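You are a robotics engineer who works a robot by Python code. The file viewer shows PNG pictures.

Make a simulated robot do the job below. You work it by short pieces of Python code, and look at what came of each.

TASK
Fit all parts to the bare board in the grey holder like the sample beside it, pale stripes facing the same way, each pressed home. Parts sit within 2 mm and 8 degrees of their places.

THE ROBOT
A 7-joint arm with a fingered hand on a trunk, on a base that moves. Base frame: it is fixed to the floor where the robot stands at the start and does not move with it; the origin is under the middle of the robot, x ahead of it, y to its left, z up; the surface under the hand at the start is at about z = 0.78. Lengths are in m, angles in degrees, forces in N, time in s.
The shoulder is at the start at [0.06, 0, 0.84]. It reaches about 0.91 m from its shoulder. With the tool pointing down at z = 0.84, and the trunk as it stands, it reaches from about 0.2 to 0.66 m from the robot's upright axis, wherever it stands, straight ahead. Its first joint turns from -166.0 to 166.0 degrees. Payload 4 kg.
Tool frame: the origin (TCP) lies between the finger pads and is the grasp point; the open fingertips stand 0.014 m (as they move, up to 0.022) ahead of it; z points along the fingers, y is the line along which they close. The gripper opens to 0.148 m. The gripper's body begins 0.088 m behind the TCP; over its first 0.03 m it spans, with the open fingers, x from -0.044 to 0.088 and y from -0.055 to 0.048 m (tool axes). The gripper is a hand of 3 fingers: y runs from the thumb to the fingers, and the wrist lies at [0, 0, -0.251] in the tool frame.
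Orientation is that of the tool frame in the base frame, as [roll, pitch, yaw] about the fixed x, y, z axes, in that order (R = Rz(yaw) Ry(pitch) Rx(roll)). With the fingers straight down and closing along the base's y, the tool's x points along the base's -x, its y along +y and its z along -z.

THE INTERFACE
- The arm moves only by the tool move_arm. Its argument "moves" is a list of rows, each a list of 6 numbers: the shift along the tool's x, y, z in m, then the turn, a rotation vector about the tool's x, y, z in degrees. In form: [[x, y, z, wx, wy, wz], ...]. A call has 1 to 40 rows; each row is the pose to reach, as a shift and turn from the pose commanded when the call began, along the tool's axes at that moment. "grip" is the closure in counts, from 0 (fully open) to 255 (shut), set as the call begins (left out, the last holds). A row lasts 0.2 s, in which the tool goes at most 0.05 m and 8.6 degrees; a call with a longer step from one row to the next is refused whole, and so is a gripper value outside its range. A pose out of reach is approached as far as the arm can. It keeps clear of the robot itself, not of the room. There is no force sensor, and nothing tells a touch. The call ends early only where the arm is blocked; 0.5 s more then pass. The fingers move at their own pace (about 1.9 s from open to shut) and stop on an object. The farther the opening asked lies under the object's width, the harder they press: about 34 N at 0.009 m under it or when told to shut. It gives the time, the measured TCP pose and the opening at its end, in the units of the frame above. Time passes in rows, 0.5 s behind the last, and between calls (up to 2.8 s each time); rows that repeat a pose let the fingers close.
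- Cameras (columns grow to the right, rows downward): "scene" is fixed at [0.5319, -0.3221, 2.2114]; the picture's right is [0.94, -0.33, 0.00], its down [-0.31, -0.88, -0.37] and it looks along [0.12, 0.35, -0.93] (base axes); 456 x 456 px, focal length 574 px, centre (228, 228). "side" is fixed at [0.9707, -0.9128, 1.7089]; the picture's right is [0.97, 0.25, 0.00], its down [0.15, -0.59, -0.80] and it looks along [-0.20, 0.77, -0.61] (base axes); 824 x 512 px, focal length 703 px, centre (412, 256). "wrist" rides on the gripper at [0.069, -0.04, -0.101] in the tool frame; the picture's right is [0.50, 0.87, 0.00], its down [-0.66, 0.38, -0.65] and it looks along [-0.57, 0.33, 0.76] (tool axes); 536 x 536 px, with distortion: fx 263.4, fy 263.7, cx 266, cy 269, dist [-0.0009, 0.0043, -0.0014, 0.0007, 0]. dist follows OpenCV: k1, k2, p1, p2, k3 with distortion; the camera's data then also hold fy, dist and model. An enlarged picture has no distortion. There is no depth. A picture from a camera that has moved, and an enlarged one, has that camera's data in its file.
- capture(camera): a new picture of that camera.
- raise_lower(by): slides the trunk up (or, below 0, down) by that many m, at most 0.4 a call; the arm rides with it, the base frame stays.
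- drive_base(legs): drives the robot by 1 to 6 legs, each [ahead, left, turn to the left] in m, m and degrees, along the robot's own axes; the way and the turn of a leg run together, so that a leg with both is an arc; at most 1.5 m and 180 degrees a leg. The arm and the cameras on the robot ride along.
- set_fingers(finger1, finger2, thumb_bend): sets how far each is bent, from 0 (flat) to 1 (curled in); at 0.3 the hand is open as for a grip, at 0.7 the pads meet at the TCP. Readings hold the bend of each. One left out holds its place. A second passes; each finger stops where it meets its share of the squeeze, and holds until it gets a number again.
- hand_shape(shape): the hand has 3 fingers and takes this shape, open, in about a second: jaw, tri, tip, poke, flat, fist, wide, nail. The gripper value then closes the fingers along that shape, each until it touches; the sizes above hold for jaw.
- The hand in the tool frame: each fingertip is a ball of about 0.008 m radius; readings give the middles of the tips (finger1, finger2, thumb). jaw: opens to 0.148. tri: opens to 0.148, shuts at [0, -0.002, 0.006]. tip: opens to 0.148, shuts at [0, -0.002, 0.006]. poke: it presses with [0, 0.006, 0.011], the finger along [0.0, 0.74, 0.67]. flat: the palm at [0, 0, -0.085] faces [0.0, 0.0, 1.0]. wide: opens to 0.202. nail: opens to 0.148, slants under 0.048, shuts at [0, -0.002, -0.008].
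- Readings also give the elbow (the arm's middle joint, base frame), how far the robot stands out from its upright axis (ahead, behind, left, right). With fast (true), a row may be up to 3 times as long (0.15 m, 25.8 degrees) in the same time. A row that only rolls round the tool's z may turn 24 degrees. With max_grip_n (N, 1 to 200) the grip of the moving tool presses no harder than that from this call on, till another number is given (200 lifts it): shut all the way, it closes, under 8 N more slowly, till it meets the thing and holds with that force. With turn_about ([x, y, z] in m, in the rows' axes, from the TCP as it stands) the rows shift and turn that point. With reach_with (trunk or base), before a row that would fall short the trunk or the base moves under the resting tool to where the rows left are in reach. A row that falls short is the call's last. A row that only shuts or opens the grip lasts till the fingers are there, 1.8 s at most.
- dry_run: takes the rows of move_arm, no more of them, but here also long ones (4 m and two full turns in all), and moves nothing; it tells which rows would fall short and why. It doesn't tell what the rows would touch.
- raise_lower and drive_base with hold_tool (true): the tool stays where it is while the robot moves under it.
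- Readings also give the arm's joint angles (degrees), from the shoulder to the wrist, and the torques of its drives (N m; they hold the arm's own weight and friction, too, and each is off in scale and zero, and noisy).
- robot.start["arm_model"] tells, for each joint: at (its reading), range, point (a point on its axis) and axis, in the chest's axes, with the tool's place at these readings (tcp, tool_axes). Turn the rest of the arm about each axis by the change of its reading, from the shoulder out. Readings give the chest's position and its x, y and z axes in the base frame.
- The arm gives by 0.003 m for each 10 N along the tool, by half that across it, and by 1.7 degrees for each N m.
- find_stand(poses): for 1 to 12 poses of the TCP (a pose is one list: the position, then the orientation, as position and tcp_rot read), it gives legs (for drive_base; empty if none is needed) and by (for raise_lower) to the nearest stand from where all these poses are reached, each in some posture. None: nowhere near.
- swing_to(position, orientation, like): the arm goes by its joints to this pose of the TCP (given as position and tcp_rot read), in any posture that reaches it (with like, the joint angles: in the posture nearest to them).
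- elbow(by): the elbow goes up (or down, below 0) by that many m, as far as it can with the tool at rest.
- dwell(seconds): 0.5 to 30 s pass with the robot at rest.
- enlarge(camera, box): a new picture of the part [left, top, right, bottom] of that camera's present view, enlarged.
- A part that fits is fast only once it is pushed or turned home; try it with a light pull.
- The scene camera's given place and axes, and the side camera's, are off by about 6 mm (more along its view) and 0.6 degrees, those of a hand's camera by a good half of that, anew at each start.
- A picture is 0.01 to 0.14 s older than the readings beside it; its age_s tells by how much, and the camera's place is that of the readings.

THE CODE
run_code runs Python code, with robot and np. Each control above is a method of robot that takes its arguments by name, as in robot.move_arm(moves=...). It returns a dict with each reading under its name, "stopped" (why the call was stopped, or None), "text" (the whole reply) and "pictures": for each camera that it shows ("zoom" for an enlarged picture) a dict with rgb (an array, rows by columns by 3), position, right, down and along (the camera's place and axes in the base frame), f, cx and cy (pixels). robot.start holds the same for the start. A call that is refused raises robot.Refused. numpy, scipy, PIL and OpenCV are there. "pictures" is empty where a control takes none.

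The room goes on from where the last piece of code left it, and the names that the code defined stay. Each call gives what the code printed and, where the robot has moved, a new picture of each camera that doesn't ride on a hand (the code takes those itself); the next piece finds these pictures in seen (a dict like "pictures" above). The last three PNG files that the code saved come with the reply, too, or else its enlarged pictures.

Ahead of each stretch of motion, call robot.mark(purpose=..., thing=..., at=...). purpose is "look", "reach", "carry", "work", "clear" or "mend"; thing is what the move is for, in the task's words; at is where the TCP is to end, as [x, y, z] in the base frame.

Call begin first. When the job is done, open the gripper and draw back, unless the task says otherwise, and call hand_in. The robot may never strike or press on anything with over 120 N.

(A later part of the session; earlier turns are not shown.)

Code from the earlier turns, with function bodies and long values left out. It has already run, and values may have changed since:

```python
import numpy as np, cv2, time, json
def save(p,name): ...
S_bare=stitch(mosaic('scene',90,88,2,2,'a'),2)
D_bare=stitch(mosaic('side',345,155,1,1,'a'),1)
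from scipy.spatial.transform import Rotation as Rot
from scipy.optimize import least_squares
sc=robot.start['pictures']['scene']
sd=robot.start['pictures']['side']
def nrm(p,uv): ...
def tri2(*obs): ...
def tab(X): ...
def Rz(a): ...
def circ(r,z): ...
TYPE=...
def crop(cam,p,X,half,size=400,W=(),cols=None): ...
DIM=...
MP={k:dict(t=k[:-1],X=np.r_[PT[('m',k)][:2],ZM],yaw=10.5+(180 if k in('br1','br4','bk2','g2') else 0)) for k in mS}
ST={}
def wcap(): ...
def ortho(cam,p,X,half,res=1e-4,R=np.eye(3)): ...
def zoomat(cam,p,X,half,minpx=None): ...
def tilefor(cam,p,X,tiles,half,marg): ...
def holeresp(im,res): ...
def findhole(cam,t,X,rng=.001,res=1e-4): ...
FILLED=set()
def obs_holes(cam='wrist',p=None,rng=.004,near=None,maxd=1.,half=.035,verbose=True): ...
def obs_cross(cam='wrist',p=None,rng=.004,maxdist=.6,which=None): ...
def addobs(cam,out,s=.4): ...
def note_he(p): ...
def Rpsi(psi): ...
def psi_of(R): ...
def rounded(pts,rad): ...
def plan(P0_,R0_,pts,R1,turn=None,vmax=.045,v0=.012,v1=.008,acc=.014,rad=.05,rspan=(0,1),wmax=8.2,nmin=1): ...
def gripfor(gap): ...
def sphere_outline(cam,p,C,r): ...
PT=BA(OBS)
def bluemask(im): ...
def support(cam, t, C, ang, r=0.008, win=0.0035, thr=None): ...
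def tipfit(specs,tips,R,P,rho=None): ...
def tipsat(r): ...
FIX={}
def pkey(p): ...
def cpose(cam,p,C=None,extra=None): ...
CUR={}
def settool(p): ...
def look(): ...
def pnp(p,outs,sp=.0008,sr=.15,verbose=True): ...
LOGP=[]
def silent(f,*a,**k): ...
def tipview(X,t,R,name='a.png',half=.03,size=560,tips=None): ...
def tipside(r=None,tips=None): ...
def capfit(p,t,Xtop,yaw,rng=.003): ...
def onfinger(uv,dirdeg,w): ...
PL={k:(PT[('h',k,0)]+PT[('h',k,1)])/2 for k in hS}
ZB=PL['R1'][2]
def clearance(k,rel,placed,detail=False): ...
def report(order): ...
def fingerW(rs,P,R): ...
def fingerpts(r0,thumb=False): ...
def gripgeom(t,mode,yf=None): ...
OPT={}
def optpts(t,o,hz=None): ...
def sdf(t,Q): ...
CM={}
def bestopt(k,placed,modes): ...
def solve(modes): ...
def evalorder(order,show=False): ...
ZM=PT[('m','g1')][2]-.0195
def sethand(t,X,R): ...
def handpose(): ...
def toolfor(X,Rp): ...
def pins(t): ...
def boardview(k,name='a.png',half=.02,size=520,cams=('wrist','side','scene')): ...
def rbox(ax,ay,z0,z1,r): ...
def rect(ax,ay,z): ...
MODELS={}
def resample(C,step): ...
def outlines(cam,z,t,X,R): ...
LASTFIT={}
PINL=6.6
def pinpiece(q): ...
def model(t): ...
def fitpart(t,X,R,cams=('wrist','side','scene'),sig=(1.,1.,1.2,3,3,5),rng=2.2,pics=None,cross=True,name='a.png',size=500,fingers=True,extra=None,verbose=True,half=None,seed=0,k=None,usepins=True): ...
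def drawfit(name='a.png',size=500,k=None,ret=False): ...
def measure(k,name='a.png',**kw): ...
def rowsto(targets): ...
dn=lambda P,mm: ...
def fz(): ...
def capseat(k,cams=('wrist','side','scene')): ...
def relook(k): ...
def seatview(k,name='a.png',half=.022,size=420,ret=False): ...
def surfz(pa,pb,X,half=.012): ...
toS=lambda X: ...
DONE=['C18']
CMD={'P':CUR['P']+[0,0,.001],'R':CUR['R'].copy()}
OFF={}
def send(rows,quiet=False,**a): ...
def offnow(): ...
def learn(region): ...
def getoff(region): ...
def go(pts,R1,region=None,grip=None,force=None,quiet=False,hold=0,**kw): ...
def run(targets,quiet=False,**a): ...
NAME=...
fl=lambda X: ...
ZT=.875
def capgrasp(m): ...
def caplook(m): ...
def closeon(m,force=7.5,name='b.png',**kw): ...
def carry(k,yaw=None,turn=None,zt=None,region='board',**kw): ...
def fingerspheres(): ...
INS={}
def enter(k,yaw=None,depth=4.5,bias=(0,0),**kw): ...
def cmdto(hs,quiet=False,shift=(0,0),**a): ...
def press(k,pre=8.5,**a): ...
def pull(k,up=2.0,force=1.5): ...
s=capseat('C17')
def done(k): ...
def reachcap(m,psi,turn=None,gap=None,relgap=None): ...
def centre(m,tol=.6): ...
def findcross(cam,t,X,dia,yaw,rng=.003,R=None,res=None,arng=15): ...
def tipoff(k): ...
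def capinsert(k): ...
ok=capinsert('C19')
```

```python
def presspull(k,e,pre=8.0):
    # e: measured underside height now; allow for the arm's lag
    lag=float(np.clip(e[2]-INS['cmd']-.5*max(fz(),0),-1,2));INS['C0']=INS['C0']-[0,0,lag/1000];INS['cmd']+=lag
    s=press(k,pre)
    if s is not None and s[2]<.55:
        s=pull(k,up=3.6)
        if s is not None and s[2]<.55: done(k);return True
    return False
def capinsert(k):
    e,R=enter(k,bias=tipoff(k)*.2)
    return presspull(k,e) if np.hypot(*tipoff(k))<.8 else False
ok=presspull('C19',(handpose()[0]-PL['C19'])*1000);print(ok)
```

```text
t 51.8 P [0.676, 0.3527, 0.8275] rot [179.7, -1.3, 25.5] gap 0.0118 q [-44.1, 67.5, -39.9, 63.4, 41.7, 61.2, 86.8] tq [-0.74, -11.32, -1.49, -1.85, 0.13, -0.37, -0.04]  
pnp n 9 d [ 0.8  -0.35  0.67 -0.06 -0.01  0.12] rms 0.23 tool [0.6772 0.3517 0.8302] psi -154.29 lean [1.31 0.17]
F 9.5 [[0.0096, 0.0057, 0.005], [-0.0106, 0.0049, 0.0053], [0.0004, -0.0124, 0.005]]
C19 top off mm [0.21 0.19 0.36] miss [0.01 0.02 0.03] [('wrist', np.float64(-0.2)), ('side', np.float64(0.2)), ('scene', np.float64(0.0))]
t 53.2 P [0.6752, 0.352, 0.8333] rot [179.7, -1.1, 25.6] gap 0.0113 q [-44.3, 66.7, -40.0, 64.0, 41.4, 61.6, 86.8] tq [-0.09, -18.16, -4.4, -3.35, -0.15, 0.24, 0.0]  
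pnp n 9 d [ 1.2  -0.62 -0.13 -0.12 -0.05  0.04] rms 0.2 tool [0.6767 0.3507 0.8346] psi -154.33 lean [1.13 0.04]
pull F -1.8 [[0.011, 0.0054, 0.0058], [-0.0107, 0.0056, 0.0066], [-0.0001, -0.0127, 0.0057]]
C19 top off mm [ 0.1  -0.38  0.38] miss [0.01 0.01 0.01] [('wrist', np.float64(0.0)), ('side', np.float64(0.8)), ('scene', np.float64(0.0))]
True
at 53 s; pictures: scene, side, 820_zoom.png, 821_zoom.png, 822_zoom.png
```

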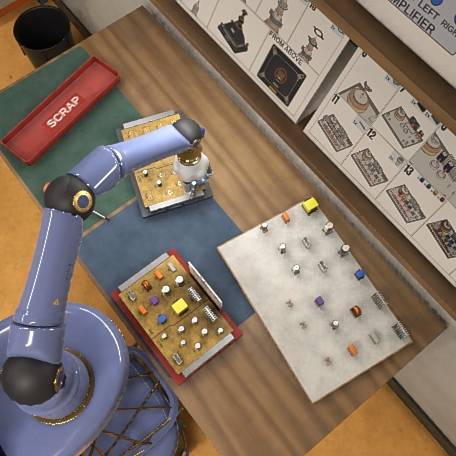

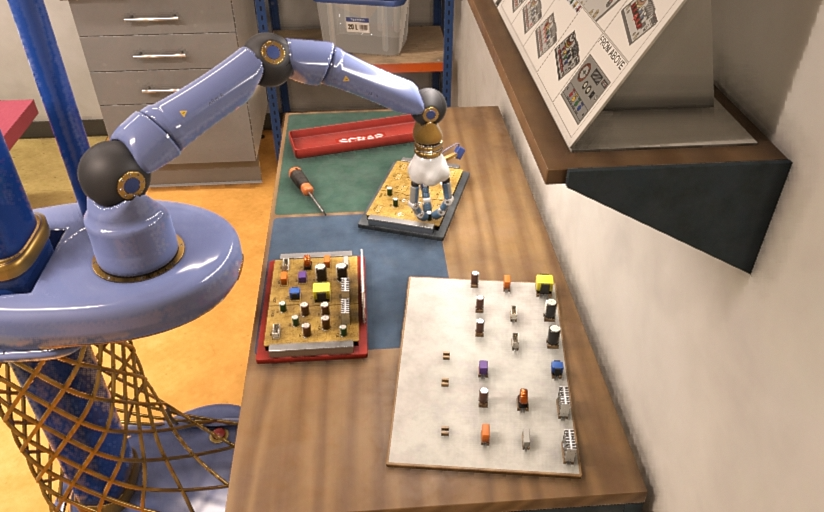

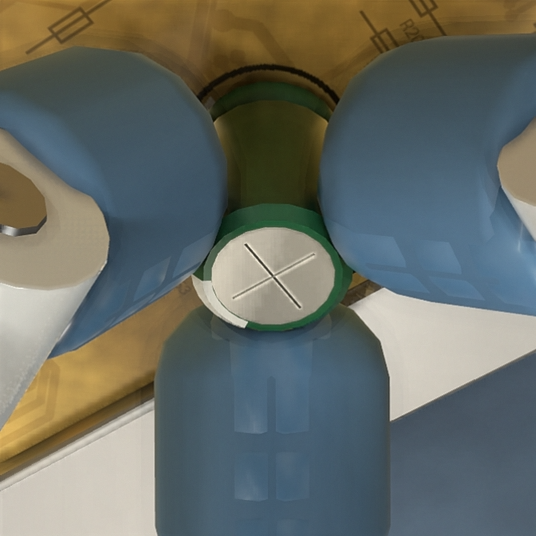

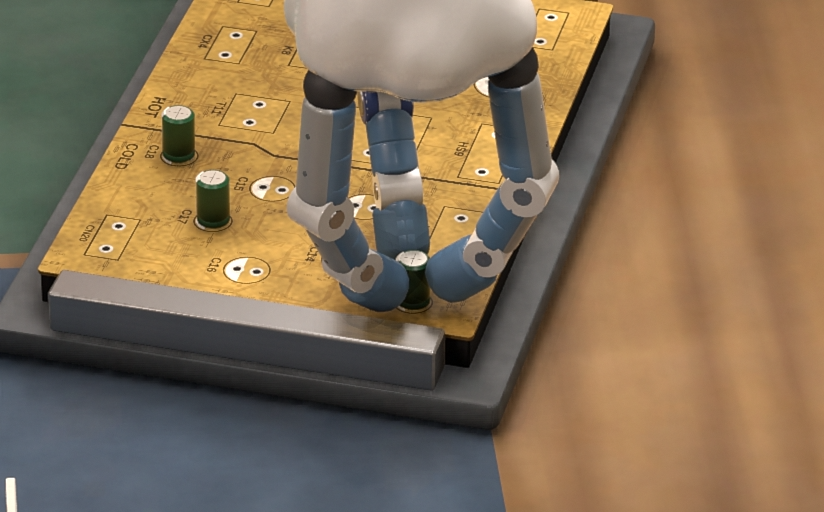

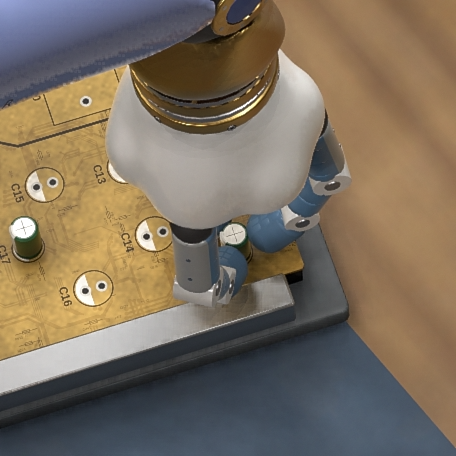

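```python
def opts(k,placed): print(k,[(o[1],round(min([CM[k,o][n] for n in placed]),1)) for o in OPT[TYPE[k]][::2]])
g3=['C17','C18','C19']
opts('C14',g3);opts('C13',g3+['C14']);opts('C15',g3+['C14','C13']);opts('C16',g3+['C14','C13','C15'])
for a,b_ in(((354,709),(152,358)),((674,611),(538,417)),((501,130),(692,62)),((200,217),(349,16))):
    X,e=tri2(('scene',S_bare,a),('side',D_bare,b_));print('bar',X,round((X[2]-ZB)*1000,1),e)
save(np.zeros((8,8,3),np.uint8),'a.png')
```

```text
C14 [(-100, 7.5), (-90, 3.1), (-80, -0.7), (-70, -3.0), (-60, -3.3), (-50, -1.7), (-40, 1.6), (-30, 5.9), (-20, 10.3), (-10, 14.5), (0, 14.0), (10, 11.6)]
C13 [(-100, -5.5), (-90, -0.6), (-80, 4.6), (-70, 9.3), (-60, 13.3), (-50, 11.9), (-40, 7.8), (-30, 3.7), (-20, -0.1), (-10, -3.0), (0, -4.6), (10, -4.2)]
C15 [(-100, 5.5), (-90, 7.2), (-80, 7.6), (-70, 4.5), (-60, -0.7), (-50, -5.5), (-40, -8.2), (-30, -8.3), (-20, -5.9), (-10, -1.9), (0, 1.3), (10, -0.0)]
C16 [(-100, -1.8), (-90, 3.4), (-80, 8.4), (-70, 10.6), (-60, 6.4), (-50, 2.1), (-40, -1.8), (-30, -4.1), (-20, -5.1), (-10, -8.1), (0, -8.5), (10, -6.3)]
bar [0.5446 0.3357 0.8145] 2.5 [0.0863 0.0863]
bar [0.6936 0.333  0.8154] 3.3 [0.1552 0.1552]
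bar [0.697  0.6005 0.8144] 2.3 [0.3094 0.3094]
bar [0.5489 0.6026 0.8141] 2.1 [0.4403 0.4403]
at 53 s; pictures: a.png
```

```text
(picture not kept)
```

```python
e=reachcap('br1',-191,turn=-37);capseat('C19',('side','scene'));e=centre('br1')
if np.hypot(*e[:2])<.9:
    X,R=closeon('br1',cams=('wrist','side'))
    if abs(ST['finger_gap']-.0145)<.003: carry('C14',turn=170)
```

```text
t 55.7 P [0.8107, 0.1799, 0.821] rot [179.8, 0.1, -11.0] gap 0.0297 q [-21.4, 74.2, -44.6, 51.4, 46.4, 68.8, 104.9] tq [-0.79, -18.31, -3.54, -3.12, 0.06, -0.1, -0.04]  
pnp n 2 d [ 0.33  0.06 -0.53  0.38  0.03  0.87] rms 1.5 tool [0.8123 0.1791 0.8219] psi 169.85 lean [-0.22  0.19]
seen ['br1', 'br2'] error mm [-1.02 -0.15 -1.21] gap 0.0297
offset mat [-0.7  0.4 -1.8] [0.27 0.26 0.87]
no cross [('side', np.float64(0.0))]
t 56.3 P [0.8116, 0.1805, 0.8213] rot [179.9, 0.0, -10.9] gap 0.0297 q [-21.5, 74.0, -44.6, 51.5, 46.4, 68.8, 104.9] tq [-0.7, -18.66, -3.92, -3.15, -0.01, 0.07, 0.03]  
pnp n 2 d [ 0.96 -0.22 -0.05  0.19  0.01  0.81] rms 1.12 tool [0.8129 0.1791 0.8226] psi 169.86 lean [-0.1   0.06]
seen ['br1', 'br2'] error mm [-0.4  -0.13 -0.44] gap 0.0297
t 57.8 P [0.8116, 0.1805, 0.8213] rot [179.9, 0.0, -10.9] gap 0.0124 q [-21.5, 74.0, -44.6, 51.5, 46.4, 68.8, 104.9] tq [-0.49, -17.8, -4.22, -3.03, -0.01, -0.09, -0.01]  
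[[0.0137, 0.0068, 0.0058], [-0.0127, 0.0067, 0.0061], [-0.0006, -0.0129, 0.006]]
fit br d [-0.15 -0.96  0.08 -0.2   1.27  4.79] n {'wrist': 139, 'side': 158} cross ['wrist', 'side'] res 5.0 yaw -164.71 tilt [1.26 0.25]
in hand [ 0.18  0.89 24.28]
t 63.1 P [0.6463, 0.3741, 0.8445] rot [-179.8, -1.0, 153.6] gap 0.013 q [-35.7, 60.0, -15.6, 63.8, 16.9, 58.8, -26.5] tq [-0.05, -18.0, -1.52, -3.74, 0.04, -0.08, -0.03]  
pnp n 10 d [ 0.86 -1.43  0.43 -0.03 -0.07  0.01] rms 1.46 tool [0.6469 0.3729 0.8479] psi -26.39 lean [-0.93  0.23]
fit br d [ 0.22 -0.19  0.06  0.21  0.36  0.17] n {'wrist': 137, 'side': 155, 'scene': 81} cross ['wrist', 'side'] res 4.8 yaw -0.79 tilt [ 0.08 -0.42]
C14 underside [ 1.48  0.23 11.65] pin tips [1.47 0.28 5.05] in hand [-0.01  0.82 24.22] slip [-0.19 -0.06 -0.06]
offset board [ 0.6  0.2 -0.4] [ 0.05 -0.17  0.05]
at 63 s; pictures: scene, side, b.png, a.png
```

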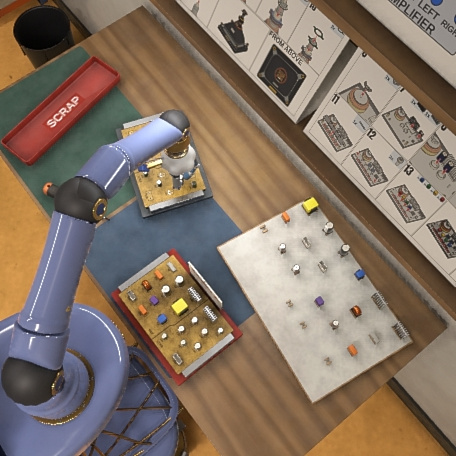

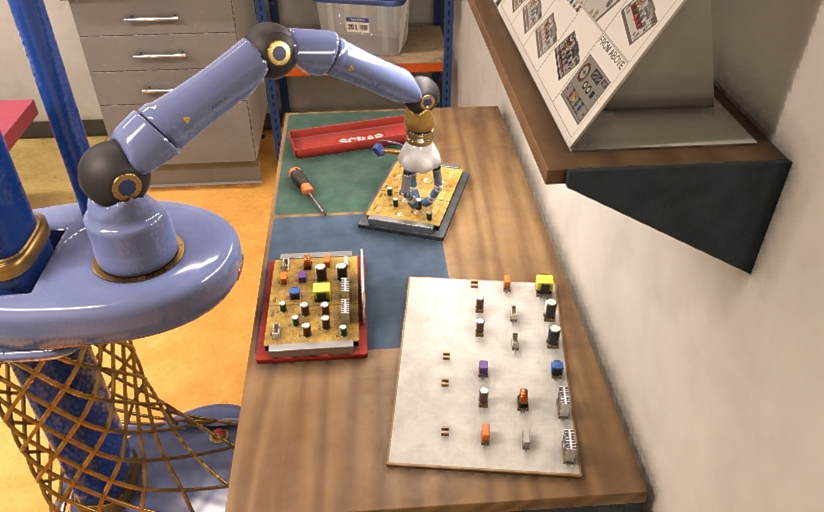

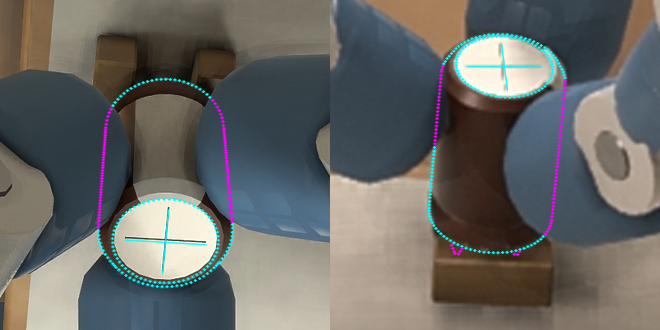

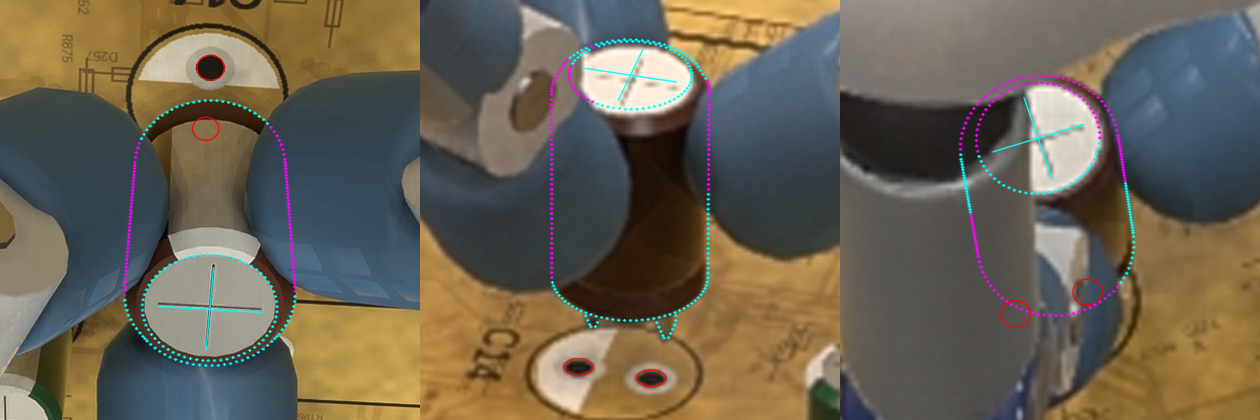

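```python
def pnp(p,outs,sp=.0008,sr=.15,verbose=True):
    o0,R0_=cpose('wrist',p);items=[(k,v) for out in outs for k,v in out.items()];drop=[]
    while items:
        X=np.array([PT[k] for k,v in items]);uv=np.array([nrm(v[0],v[1]) for k,v in items]);sg=np.array([.00006 if k[0]=='h' else .00012 for k,v in items])
        def f(x):
            R=Rot.from_rotvec(np.radians(x[3:])).as_matrix()@R0_;c=(X-o0-x[:3]/1000)@R
            return np.r_[((c[:,:2]/c[:,2:]-uv)*c[:,2:]/sg[:,None]).ravel(),x[:3]/1000/sp,x[3:]/sr]
        s=least_squares(f,np.zeros(6),loss='soft_l1',f_scale=1.5);x=s.x;e=np.linalg.norm(s.fun[:-6].reshape(-1,2),axis=1)
        if len(items)>3 and e.max()>2.2: drop.append(items.pop(int(e.argmax()))[0]);continue
        if 1<len(items)<=3 and (e.max()>2.2 or np.abs(s.fun[-6:]).max()>3): drop.append(items.pop(int(np.linalg.norm(X-o0,axis=1).argmax()))[0]);continue
        break
    if not items: print('no landmarks');return
    FIX[pkey(p)]=(o0+x[:3]/1000,Rot.from_rotvec(np.radians(x[3:])).as_matrix()@R0_);settool(p)
    LOGP.append(dict(raw=CUR['raw'],fix=FIX[pkey(p)],n=len(items),P=ST['P'].copy(),R=ST['R'].copy()))
    if verbose: print('pnp n',len(items),drop or '','d',x.round(2),'rms',np.sqrt((s.fun[:-6]**2).mean()).round(2),'tool',CUR['P'],'psi',round(psi_of(CUR['R']),2),'lean',np.degrees(CUR['R'][:2,2]).round(2))
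OFF['mat'].pop()
ims=[]
for m in('br3','bk1'):
    t=MP[m]['t'];X=PT[('m',m)]-[0,0,DIM[t][2]/1000];row=[]
    for c,pp in(('side',sd),('scene',sc)):
        z=zoomat(c,pp,X,.02);Q,_=outlines(c,z,t,X,Rz(10.5));row.append(crop(c,z,X+[0,0,DIM[t][2]/2000],DIM[t][2]/1400,400,[np.array([q,q+[0,0,.05]])/1000@Rz(10.5).T+X for q in Q]))
    ims+=row;print(m,X[2],ZM)
save(np.hstack(ims),'a.png')
z=LASTFIT['pics'];c=handpose()[0]+[0,0,.008]
save(np.hstack([crop(cc,z[cc],c,.02,700) for cc in('wrist','side')]),'b.png')
```

```text
br3 0.7976161603516212 0.7975755077122431
bk1 0.7977311943342735 0.7975755077122431
at 63 s; pictures: a.png, b.png
```

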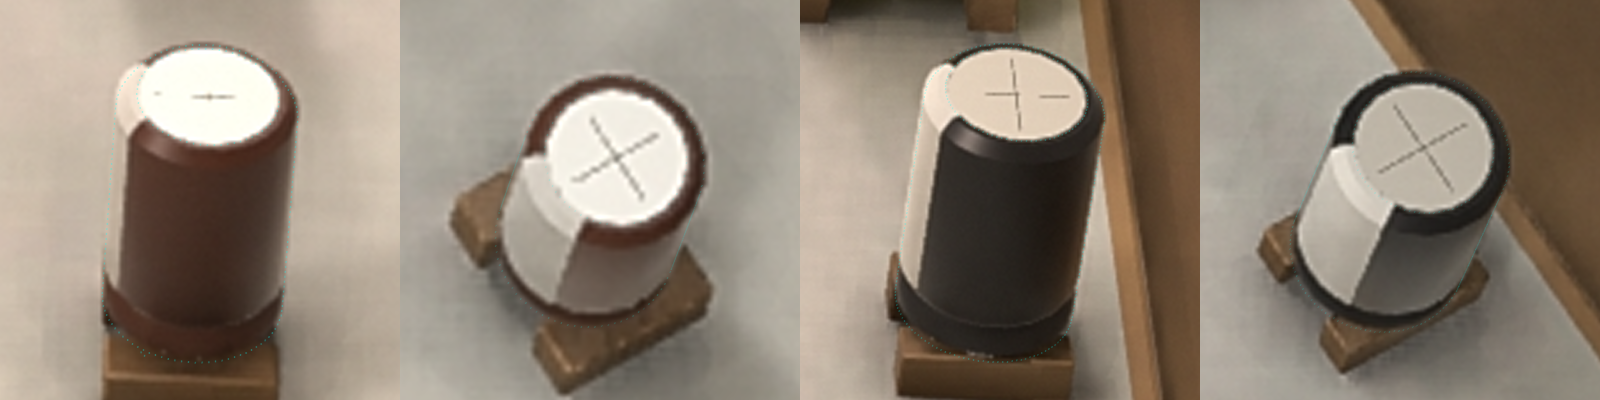

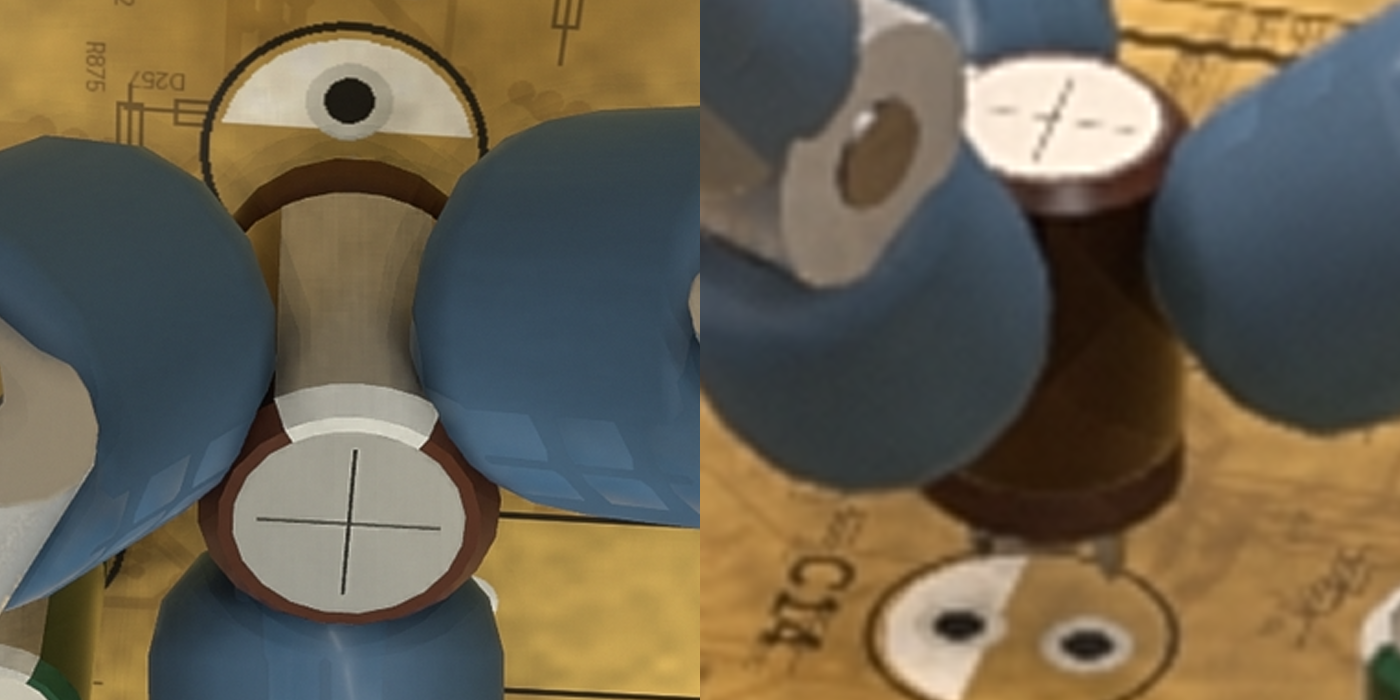

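```python
CAPM={'g':(6.45,.77,1.4,.35),'br':(7.92,.79,2.0,.85),'bk':(10.9,.8,2.6,1.0)}
def _model0(t):
    d=DIM[t]
    if t in CAPM:
        r,f,c,zb=CAPM[t];return [np.vstack([circ(r,zb)[:-1],circ(r,d[2]-c-.3)[:-1],circ(r-c*.5,d[2]-.6)[:-1]])],[circ(r*f,d[2])]
    return MODELS[t]
X,R=measure('C14',sig=(.6,.6,.8,2,2,3),size=420)
```

```text
pnp n 9 [('h', 'C13', 1)] d [ 0.87 -1.45  0.4  -0.02 -0.06  0.02] rms 0.26 tool [0.6469 0.3729 0.8479] psi -26.38 lean [-0.94  0.25]
fit br d [-0.09  0.03 -0.64 -0.19 -0.13  0.12] n {'wrist': 138, 'side': 158, 'scene': 82} cross ['wrist', 'side'] res 3.0 yaw -0.67 tilt [-0.04 -0.24]
C14 underside [ 1.42  0.23 10.98] pin tips [1.42 0.26 4.38] in hand [ 0.03  0.79 24.85] slip [ 0.04 -0.04  0.64]
at 63 s; pictures: a.png
```

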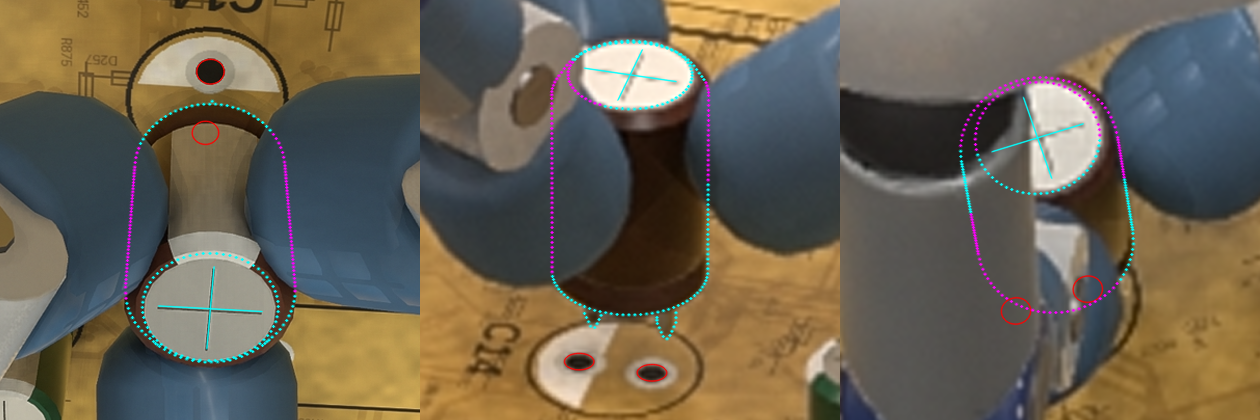

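```python
ok=capinsert('C14');print(ok)
```

```text
t 64.2 P [0.6433, 0.3734, 0.8402] rot [-179.3, -1.0, 153.6] gap 0.013 q [-35.8, 60.8, -15.6, 63.4, 16.8, 58.9, -26.1] tq [-0.48, -15.59, -1.32, -3.39, -0.03, -0.1, -0.02]  
pnp n 8  d [ 1.29 -0.39  0.48  0.03 -0.06  0.  ] rms 0.27 tool [0.6451 0.3728 0.8424] psi -26.39 lean [-1.09 -0.18]
fit br d [-0.01  0.01  0.22  0.23  0.08 -0.18] n {'wrist': 137, 'side': 151, 'scene': 84} cross ['wrist', 'side'] res 3.0 yaw -0.86 tilt [ 0.19 -0.05]
C14 underside [-0.44  0.01  5.71] pin tips [-0.46  0.01 -0.89] in hand [ 0.09  0.83 24.63] slip [ 0.06  0.04 -0.22]
F 4.1
t 65.4 P [0.643, 0.3736, 0.8347] rot [-179.4, -0.9, 153.5] gap 0.0133 q [-35.7, 61.6, -15.4, 63.2, 16.8, 58.2, -26.1] tq [-0.48, -10.36, -0.16, -1.82, 0.06, -0.37, 0.03]  
pnp n 8  d [ 0.57 -1.22 -0.21  0.03 -0.08  0.04] rms 0.25 tool [0.6451 0.373  0.8358] psi -26.41 lean [-1.01 -0.13]
F 12.8 [[0.0128, 0.0057, 0.0049], [-0.0121, 0.0063, 0.0043], [-0.0002, -0.0128, 0.0042]]
C14 top off mm [-0.25 -0.03  0.21] miss [0. 0.] [('wrist', np.float64(0.0)), ('side', np.float64(0.5))]
t 66.9 P [0.6435, 0.3733, 0.8375] rot [-179.2, -1.0, 153.6] gap 0.0118 q [-35.7, 60.9, -15.4, 63.6, 16.6, 58.6, -26.1] tq [-0.31, -18.86, -1.65, -4.13, -0.01, -0.04, -0.04]  
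pnp n 8  d [ 1.04 -0.4  -0.33  0.02 -0.08 -0.  ] rms 0.3 tool [0.6448 0.3727 0.8392] psi -26.4 lean [-1.14 -0.23]
pull F -1.4 [[0.0132, 0.0068, 0.0059], [-0.0133, 0.0072, 0.0052], [0.001, -0.0131, 0.0066]]
C14 top off mm [-0.2   0.01  0.22] miss [0. 0.] [('wrist', np.float64(0.0)), ('side', np.float64(0.8))]
True
at 67 s; pictures: scene, side, a.png
```

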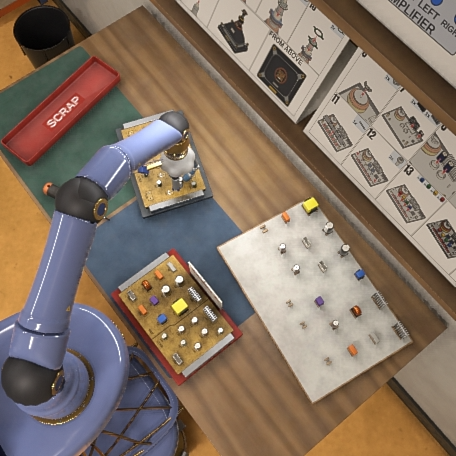

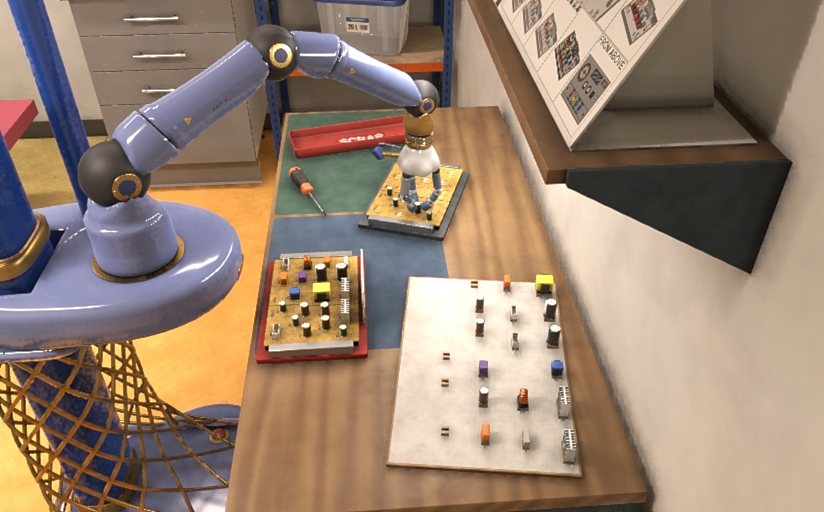

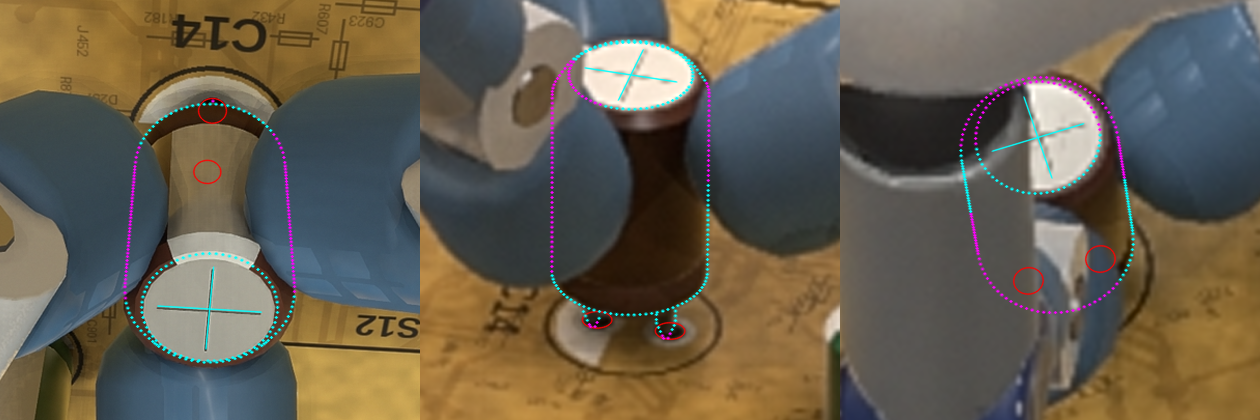

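```python
def capinsert(k):
    e,R=enter(k,bias=np.clip(tipoff(k)*.35,-.55,.55))
    return presspull(k,e) if np.hypot(*tipoff(k))<.8 else False
def centre(m,tol=.7):
    e=(CUR['P']-capgrasp(m))*1000
    if np.hypot(*e[:2])>tol or abs(e[2])>2.2:
        run([(CUR['P']-e/1000*[.72,.72,.5],CUR['R'])]*2);e=caplook(m)
    return e
def fetchcap(m,k,psi,turn0=None,turn=None,relgap=None,**kw):
    prev=DONE[-1];e=reachcap(m,psi,turn=turn0,relgap=relgap)
    if TYPE[prev] in CAPM: capseat(prev,('side','scene'))
    e=centre(m)
    if np.hypot(*e[:2])<.9:
        X,R=closeon(m,cams=('wrist','side'))
        if abs(ST['finger_gap']*1000-DIM[MP[m]['t']][0]+2.5)<3: carry(k,turn=turn,**kw);return True
    print('NOT CARRIED')
fetchcap('br2','C13',-44)
```

```text
t 69.8 P [0.8363, 0.1069, 0.8212] rot [180.0, 0.2, 136.1] gap 0.0291 q [-5.5, 68.1, -19.7, 52.6, 20.6, 62.0, -39.7] tq [-0.44, -18.53, -1.98, -3.34, -0.05, -0.11, -0.06]  
pnp n 2  d [ 0.89 -0.67  0.06  0.01 -0.04 -0.03] rms 0.23 tool [0.8375 0.1061 0.8227] psi -43.91 lean [ 0.19 -0.06]
seen ['br2', 'br3'] error mm [ 0.97 -2.19 -0.39] gap 0.0291
offset mat [ 1.3 -1.7 -1. ] [ 0.02 -0.15  0.12]
C14 top off mm [-0.19  0.25  0.14] miss [0.03 0.03] [('side', np.float64(0.0)), ('scene', np.float64(0.0))]
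t 70.4 P [0.834, 0.1087, 0.8214] rot [180.0, 0.2, 136.1] gap 0.0291 q [-5.8, 67.7, -19.7, 53.2, 20.6, 61.7, -39.6] tq [-0.71, -17.48, -1.91, -3.86, 0.04, -0.04, 0.03]  
pnp n 2  d [ 1.27 -0.37  0.39  0.01 -0.06 -0.03] rms 0.24 tool [0.836  0.108  0.8235] psi -43.88 lean [ 0.22 -0.12]
seen ['br2', 'br3'] error mm [-0.5  -0.22  0.45] gap 0.0291
t 71.9 P [0.834, 0.1088, 0.8211] rot [180.0, 0.2, 136.1] gap 0.0126 q [-5.8, 67.8, -19.7, 53.2, 20.6, 61.7, -39.6] tq [-0.41, -18.2, -2.01, -4.08, -0.01, 0.07, -0.01]  
[[0.0106, 0.006, 0.0053], [-0.0129, 0.0062, 0.0065], [0.0, -0.0125, 0.0042]]
fit br d [ 0.16 -0.91  0.38 -1.2  -0.22  2.18] n {'wrist': 128, 'side': 145} cross ['wrist', 'side'] res 3.6 yaw 12.68 tilt [-0.24  1.2 ]
in hand [-1.06 -0.22 24.88]
t 74.8 P [0.6413, 0.4109, 0.848] rot [179.1, -0.8, 122.8] gap 0.0122 q [-40.8, 64.6, -23.0, 55.9, 24.0, 62.4, 4.9] tq [0.27, -17.33, -2.14, -3.72, 0.06, 0.02, 0.0]  
pnp n 17  d [ 1.22 -0.85 -0.12 -0.05 -0.09 -0.  ] rms 0.64 tool [0.6434 0.4102 0.8492] psi -57.17 lean [0.44 1.08]
fit br d [ 0.04  0.01 -0.    0.16 -0.47  0.01] n {'wrist': 129, 'side': 177, 'scene': 62} cross ['wrist', 'scene'] res 2.3 yaw -0.61 tilt [-0.68 -0.19]
C13 underside [ 0.19 -0.82 12.32] pin tips [ 0.26 -0.79  5.72] in hand [-1.1  -0.08 24.88] slip [-0.03  0.14  0.  ]
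offset board [-0.3 -0.9  0.4] [-0.05 -0.2   0.34]
at 75 s; pictures: scene, side, b.png, a.png
```

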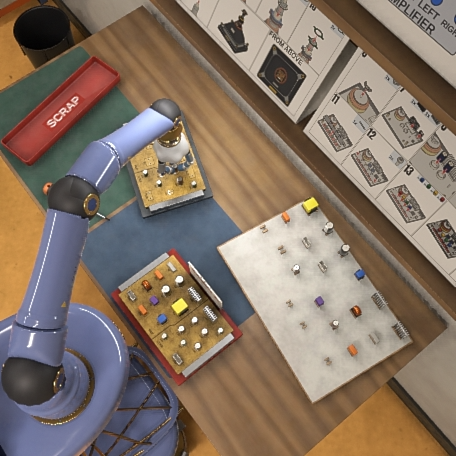

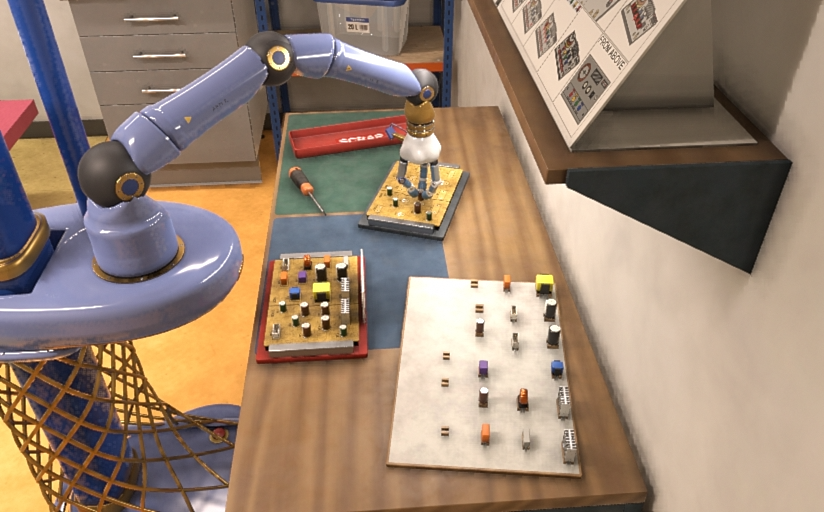

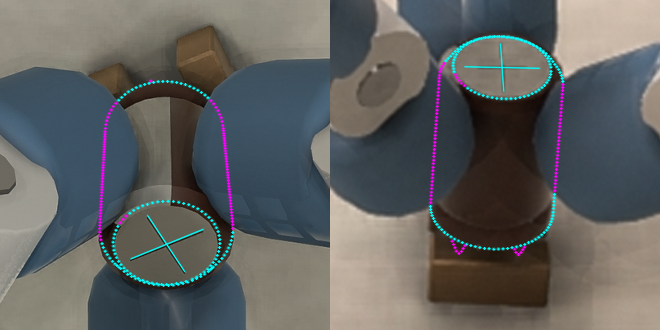

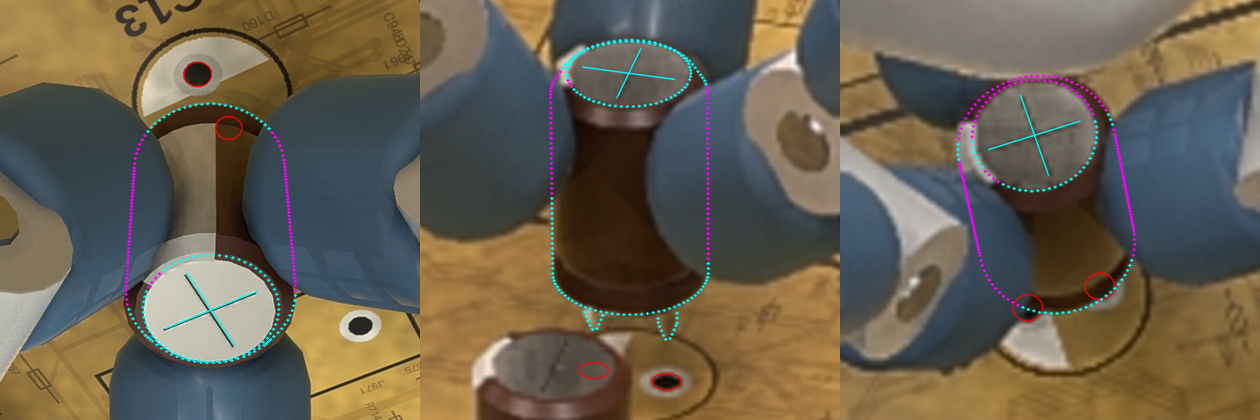

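```python
ok=capinsert('C13');print(ok)
if ok: fetchcap('br3','C15',-71)
```

```text
t 76.0 P [0.6436, 0.4116, 0.8398] rot [179.8, -0.8, 122.3] gap 0.0123 q [-40.2, 66.2, -22.7, 53.9, 24.2, 63.3, 5.6] tq [-0.28, -16.39, -1.66, -2.9, 0.03, -0.12, -0.03]  
pnp n 16  d [ 0.22 -0.79  0.03  0.03 -0.06  0.04] rms 0.66 tool [0.644  0.4112 0.8419] psi -57.66 lean [-0.17  0.85]
fit br d [-0.04 -0.05  0.38 -0.43 -0.45  0.23] n {'wrist': 130, 'side': 170, 'scene': 65} cross ['wrist', 'scene'] res 2.7 yaw -0.86 tilt [-0.51  0.47]
C13 underside [ 0.6  -0.08  5.32] pin tips [ 0.66 -0.14 -1.28] in hand [-1.24 -0.1  24.5 ] slip [-0.14 -0.02 -0.38]
F 1.5
t 77.3 P [0.6422, 0.4117, 0.8326] rot [179.5, -1.0, 122.3] gap 0.0138 q [-40.2, 66.7, -22.5, 54.3, 24.2, 62.2, 5.5] tq [-0.24, -10.07, -0.8, -0.37, -0.08, 0.25, -0.01]  
pnp n 15  d [ 1.25 -0.94  0.88 -0.03 -0.06  0.01] rms 0.7 tool [0.6437 0.4109 0.8351] psi -57.62 lean [-0.02  1.03]
F 11.6 [[0.0112, 0.0054, 0.0053], [-0.0116, 0.0069, 0.0055], [0.0, -0.0125, 0.0042]]
C13 top off mm [ 0.21 -0.28  0.33] miss [0.02 0.02] [('wrist', np.float64(-0.2)), ('scene', np.float64(-0.2))]
t 78.5 P [0.6417, 0.4131, 0.8366] rot [179.9, -0.9, 122.3] gap 0.0128 q [-40.2, 66.3, -22.5, 54.1, 24.0, 63.0, 5.7] tq [-0.87, -19.65, -2.0, -4.44, 0.09, 0.12, 0.0]  
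code21:33: RuntimeWarning: invalid value encountered in scalar divide
  w=np.clip((hi-g)/(hi-lo+1e-6)-.25,0,.5)*(d<2.0);cx,cy=(w*x).sum()/w.sum(),(w*y).sum()/w.sum()
numpy/_core/fromnumeric.py:3860: RuntimeWarning: Mean of empty slice.
  return _methods._mean(a, axis=axis, dtype=dtype,
numpy/_core/_methods.py:144: RuntimeWarning: invalid value encountered in scalar divide
  ret = ret.dtype.type(ret / rcount)
Traceback (most recent call last):
  File "code44", line 13, in relook
    p=look();oh,_=silent(obs_holes,p=p,rng=.003,near=PL[k],maxd=.11);pnp(p,[oh]);return p
                  ~~~~~~^^^^^^^^^^^^^^^^^^^^^^^^^^^^^^^^^^^^^^^^^^^^
  File "code28", line 37, in silent
    with contextlib.redirect_stdout(io.StringIO()): return f(*a,**k)
                                                           ~^^^^^^^^
  File "code21", line 46, in obs_holes
    r=findhole(cam,ts[k],PT[k]+off,.0015)
  File "code21", line 35, in findhole
    if np.percentile(ring,4)<lo+.6*(hi-lo) or not 4<area<9: return None
       ~~~~~~~~~~~~~^^^^^^^^
IndexError: index -1 is out of bounds for axis 0 with size 0
at 79 s; pictures: scene, side, a.png
```

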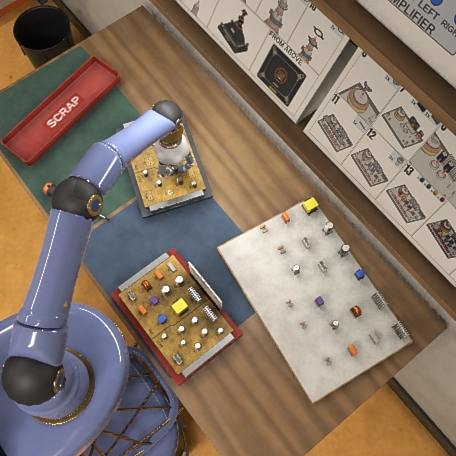

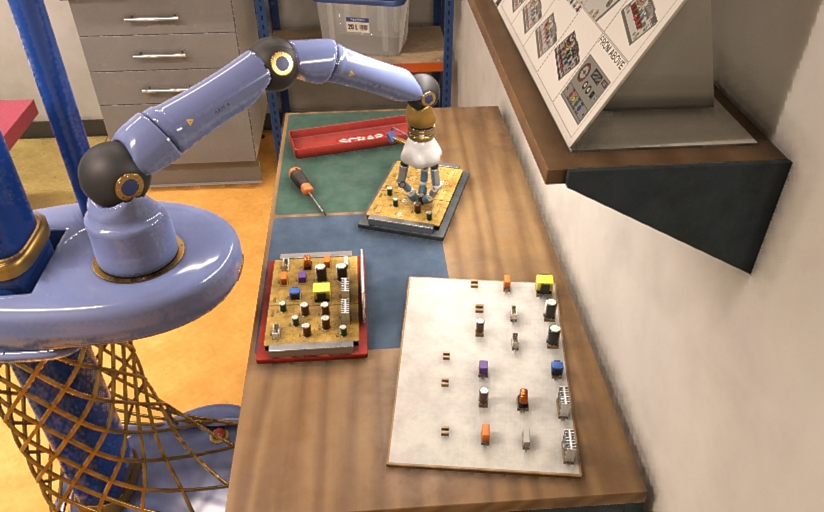

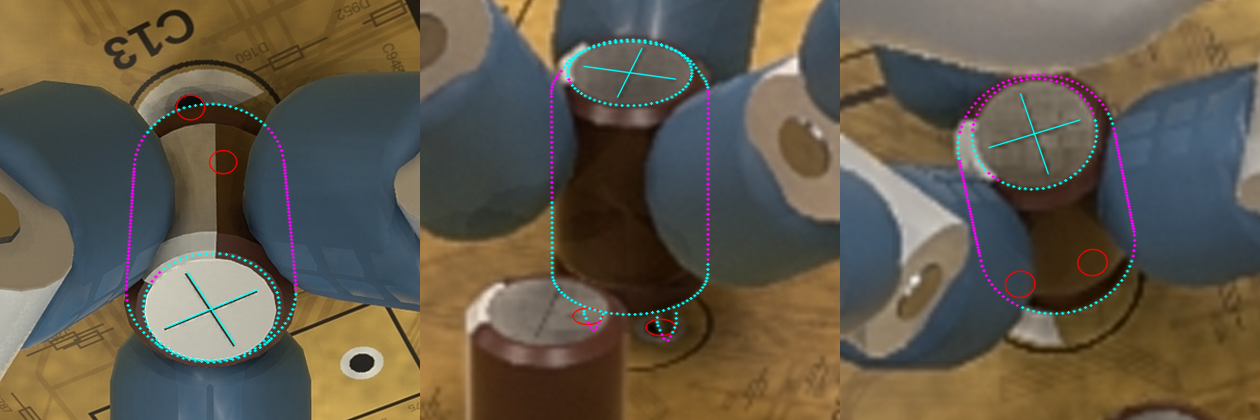

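```python
import warnings;warnings.filterwarnings('ignore')
_fh0=findhole
def findhole(*a,**k):
    try: return _fh0(*a,**k)
    except Exception: return None
relook('C13');s=capseat('C13');print('F',fz())
if s[2]<.55:
    done('C13');fetchcap('br3','C15',-71)
```

```text
pnp n 16  d [ 0.92 -1.25 -0.95  0.01 -0.07  0.02] rms 0.63 tool [0.6434 0.4113 0.8377] psi -57.65 lean [-0.23  0.8 ]
C13 top off mm [ 0.26 -0.01  0.25] miss [0.02 0.03 0.04] [('wrist', np.float64(0.0)), ('side', np.float64(0.0)), ('scene', np.float64(-0.2))]
F -3.7
t 81.8 P [0.8472, 0.0432, 0.8209] rot [-180.0, 0.0, 108.9] gap 0.0282 q [-2.0, 68.4, -25.3, 54.1, 26.6, 62.2, -21.4] tq [-0.04, -18.73, -2.33, -3.66, -0.02, -0.06, -0.01]  
pnp n 1  d [ 0.52  0.01  0.29 -0.01 -0.04  0.02] rms 0.07 tool [0.8482 0.0429 0.8234] psi -71.05 lean [ 0.04 -0.02]
seen ['br3'] error mm [-0.13 -0.49  0.29] gap 0.0282
offset mat [ 0.5 -0.7 -0.4] [ 0.04 -0.06  0.01]
C13 top off mm [0.26 0.13 0.2 ] miss [0.01 0.01] [('side', np.float64(0.0)), ('scene', np.float64(0.0))]
t 83.1 P [0.8472, 0.0431, 0.8211] rot [179.9, 0.0, 108.9] gap 0.0117 q [-2.0, 68.3, -25.3, 54.2, 26.6, 62.2, -21.4] tq [-0.58, -17.78, -2.45, -3.68, 0.01, 0.08, 0.0]  
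[[0.0121, 0.0057, 0.0062], [-0.0122, 0.0066, 0.006], [-0.0001, -0.013, 0.0042]]
fit br d [-0.38 -0.65  0.13 -0.19 -0.11  3.77] n {'wrist': 131, 'side': 144} cross ['wrist', 'side'] res 3.0 yaw 14.27 tilt [-0.11  0.19]
in hand [-0.11 -0.29 24.96]
t 86.5 P [0.6058, 0.4145, 0.8471] rot [-179.9, -0.2, 93.9] gap 0.012 q [-47.5, 62.7, -28.5, 62.6, 29.1, 61.2, 33.1] tq [-0.46, -17.8, -2.52, -3.33, 0.04, -0.11, -0.02]  
pnp n 12  d [ 0.96 -0.62 -1.16 -0.03 -0.12  0.07] rms 0.72 tool [0.6068 0.4141 0.8474] psi -85.98 lean [-0.01  0.07]
fit br d [ 0.03  0.34  0.62 -1.1  -0.29  0.16] n {'wrist': 137, 'side': 134, 'scene': 81} cross ['scene'] res 1.0 yaw -0.49 tilt [-0.31  1.21]
C15 underside [ 0.61  0.09 11.06] pin tips [ 0.64 -0.05  4.46] in hand [-0.01 -0.19 24.34] slip [ 0.1   0.1  -0.62]
offset board [ 0.4 -0.4 -1.6] [-0.22 -0.12  0.33]
at 86 s; pictures: scene, side, b.png, a.png
```

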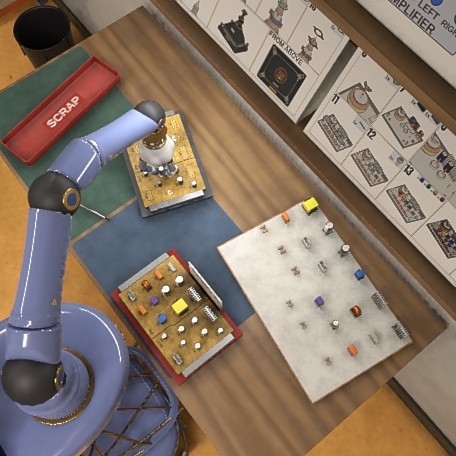

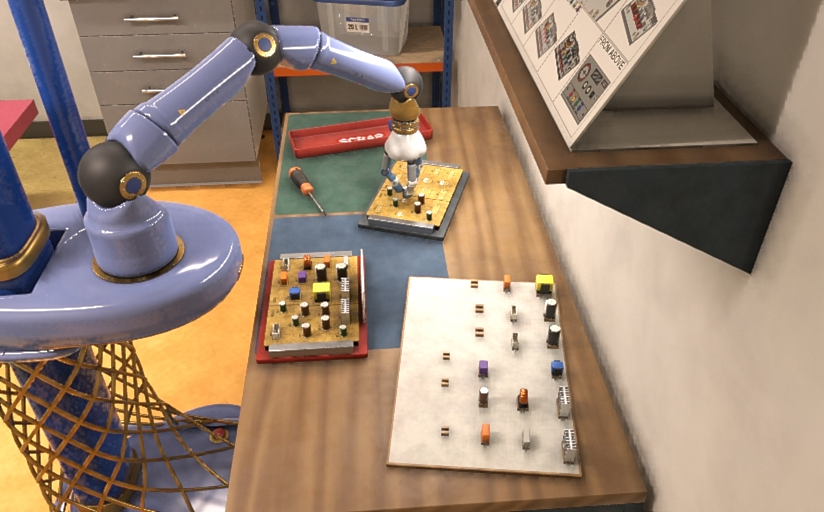

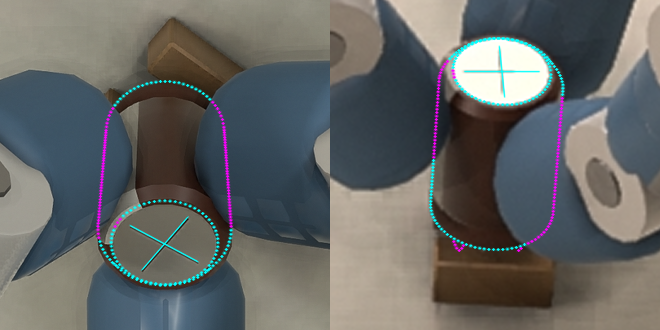

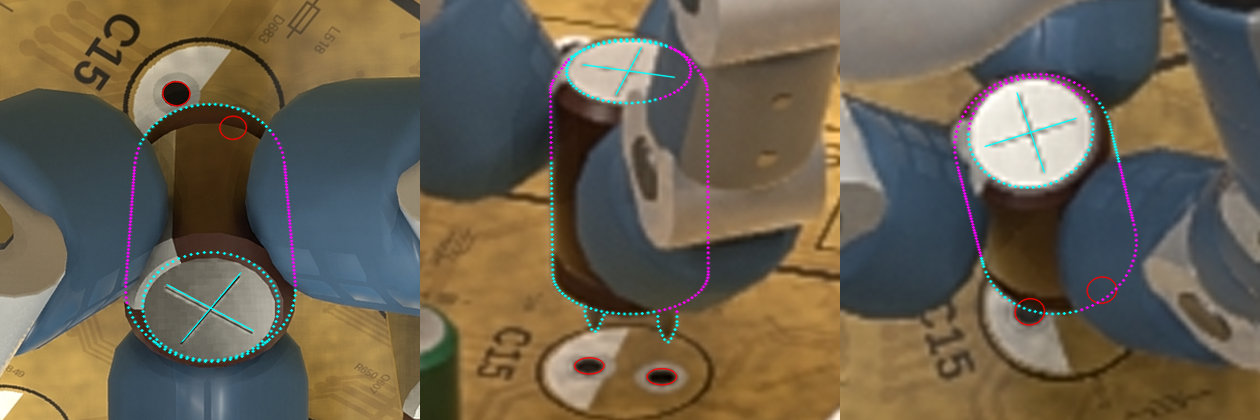

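```python
ok=capinsert('C15');print(ok)
def shoulder(): return np.array(ST['chest position'])+np.array(ST['chest axes'][0])*.06
def dry(P,R):
    d,Rd=offnow();row=[float(v) for v in np.r_[CMD['R'].T@(P-d-CMD['P']),Rot.from_matrix(CMD['R'].T@Rd.T@R).as_rotvec(degrees=True)]]
    return robot.dry_run(moves=[row])['text'].split('\n')[0]
S=shoulder();print(tab(S))
for rr in(.64,.65,.655,.66,.665):
    print(rr,dry(np.r_[(S+Rz(25)[:,0]*rr)[:2],.815],Rpsi(-40)))
```

```text
t 87.5 P [0.6058, 0.4143, 0.8397] rot [-179.8, -1.3, 93.5] gap 0.0121 q [-47.2, 62.3, -27.8, 64.3, 29.9, 59.2, 32.4] tq [-0.7, -16.46, -2.33, -3.41, 0.02, -0.01, -0.01]  
pnp n 12  d [-0.16 -0.67  0.71 -0.02 -0.12 -0.05] rms 0.68 tool [0.6063 0.4133 0.8424] psi -86.47 lean [-0.13  1.22]
fit br d [ 0.03  0.    0.15 -0.06 -0.11  0.19] n {'wrist': 137, 'side': 128, 'scene': 68} cross ['scene'] res 1.1 yaw -0.8 tilt [-0.29  0.13]
C15 underside [ 0.09 -0.21  6.16] pin tips [ 0.12 -0.23 -0.44] in hand [-0.01 -0.14 24.19] slip [-0.01  0.05 -0.15]
F 2.2
t 89.0 P [0.6039, 0.4147, 0.8316] rot [-179.7, -1.5, 93.5] gap 0.0136 q [-46.9, 63.1, -27.3, 64.1, 30.2, 58.4, 32.2] tq [-0.32, -10.04, -0.92, -1.21, 0.0, 0.09, 0.0]  
pnp n 11  d [ 0.65 -0.46  0.5  -0.13 -0.32 -0.01] rms 0.62 tool [0.606  0.4135 0.8347] psi -86.45 lean [-0.03  1.33]
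F 12.9 [[0.0125, 0.0057, 0.0049], [-0.0116, 0.0061, 0.0051], [-0.0001, -0.013, 0.0042]]
no cross [('scene', np.float64(0.0))]
False
[ 0.2014 -0.1344  1.0989]
0.64 every row is in reach
0.65 every row is in reach
0.655 every row is in reach
0.66 every row is in reach
0.665 every row is in reach
at 89 s; pictures: scene, side, a.png
```

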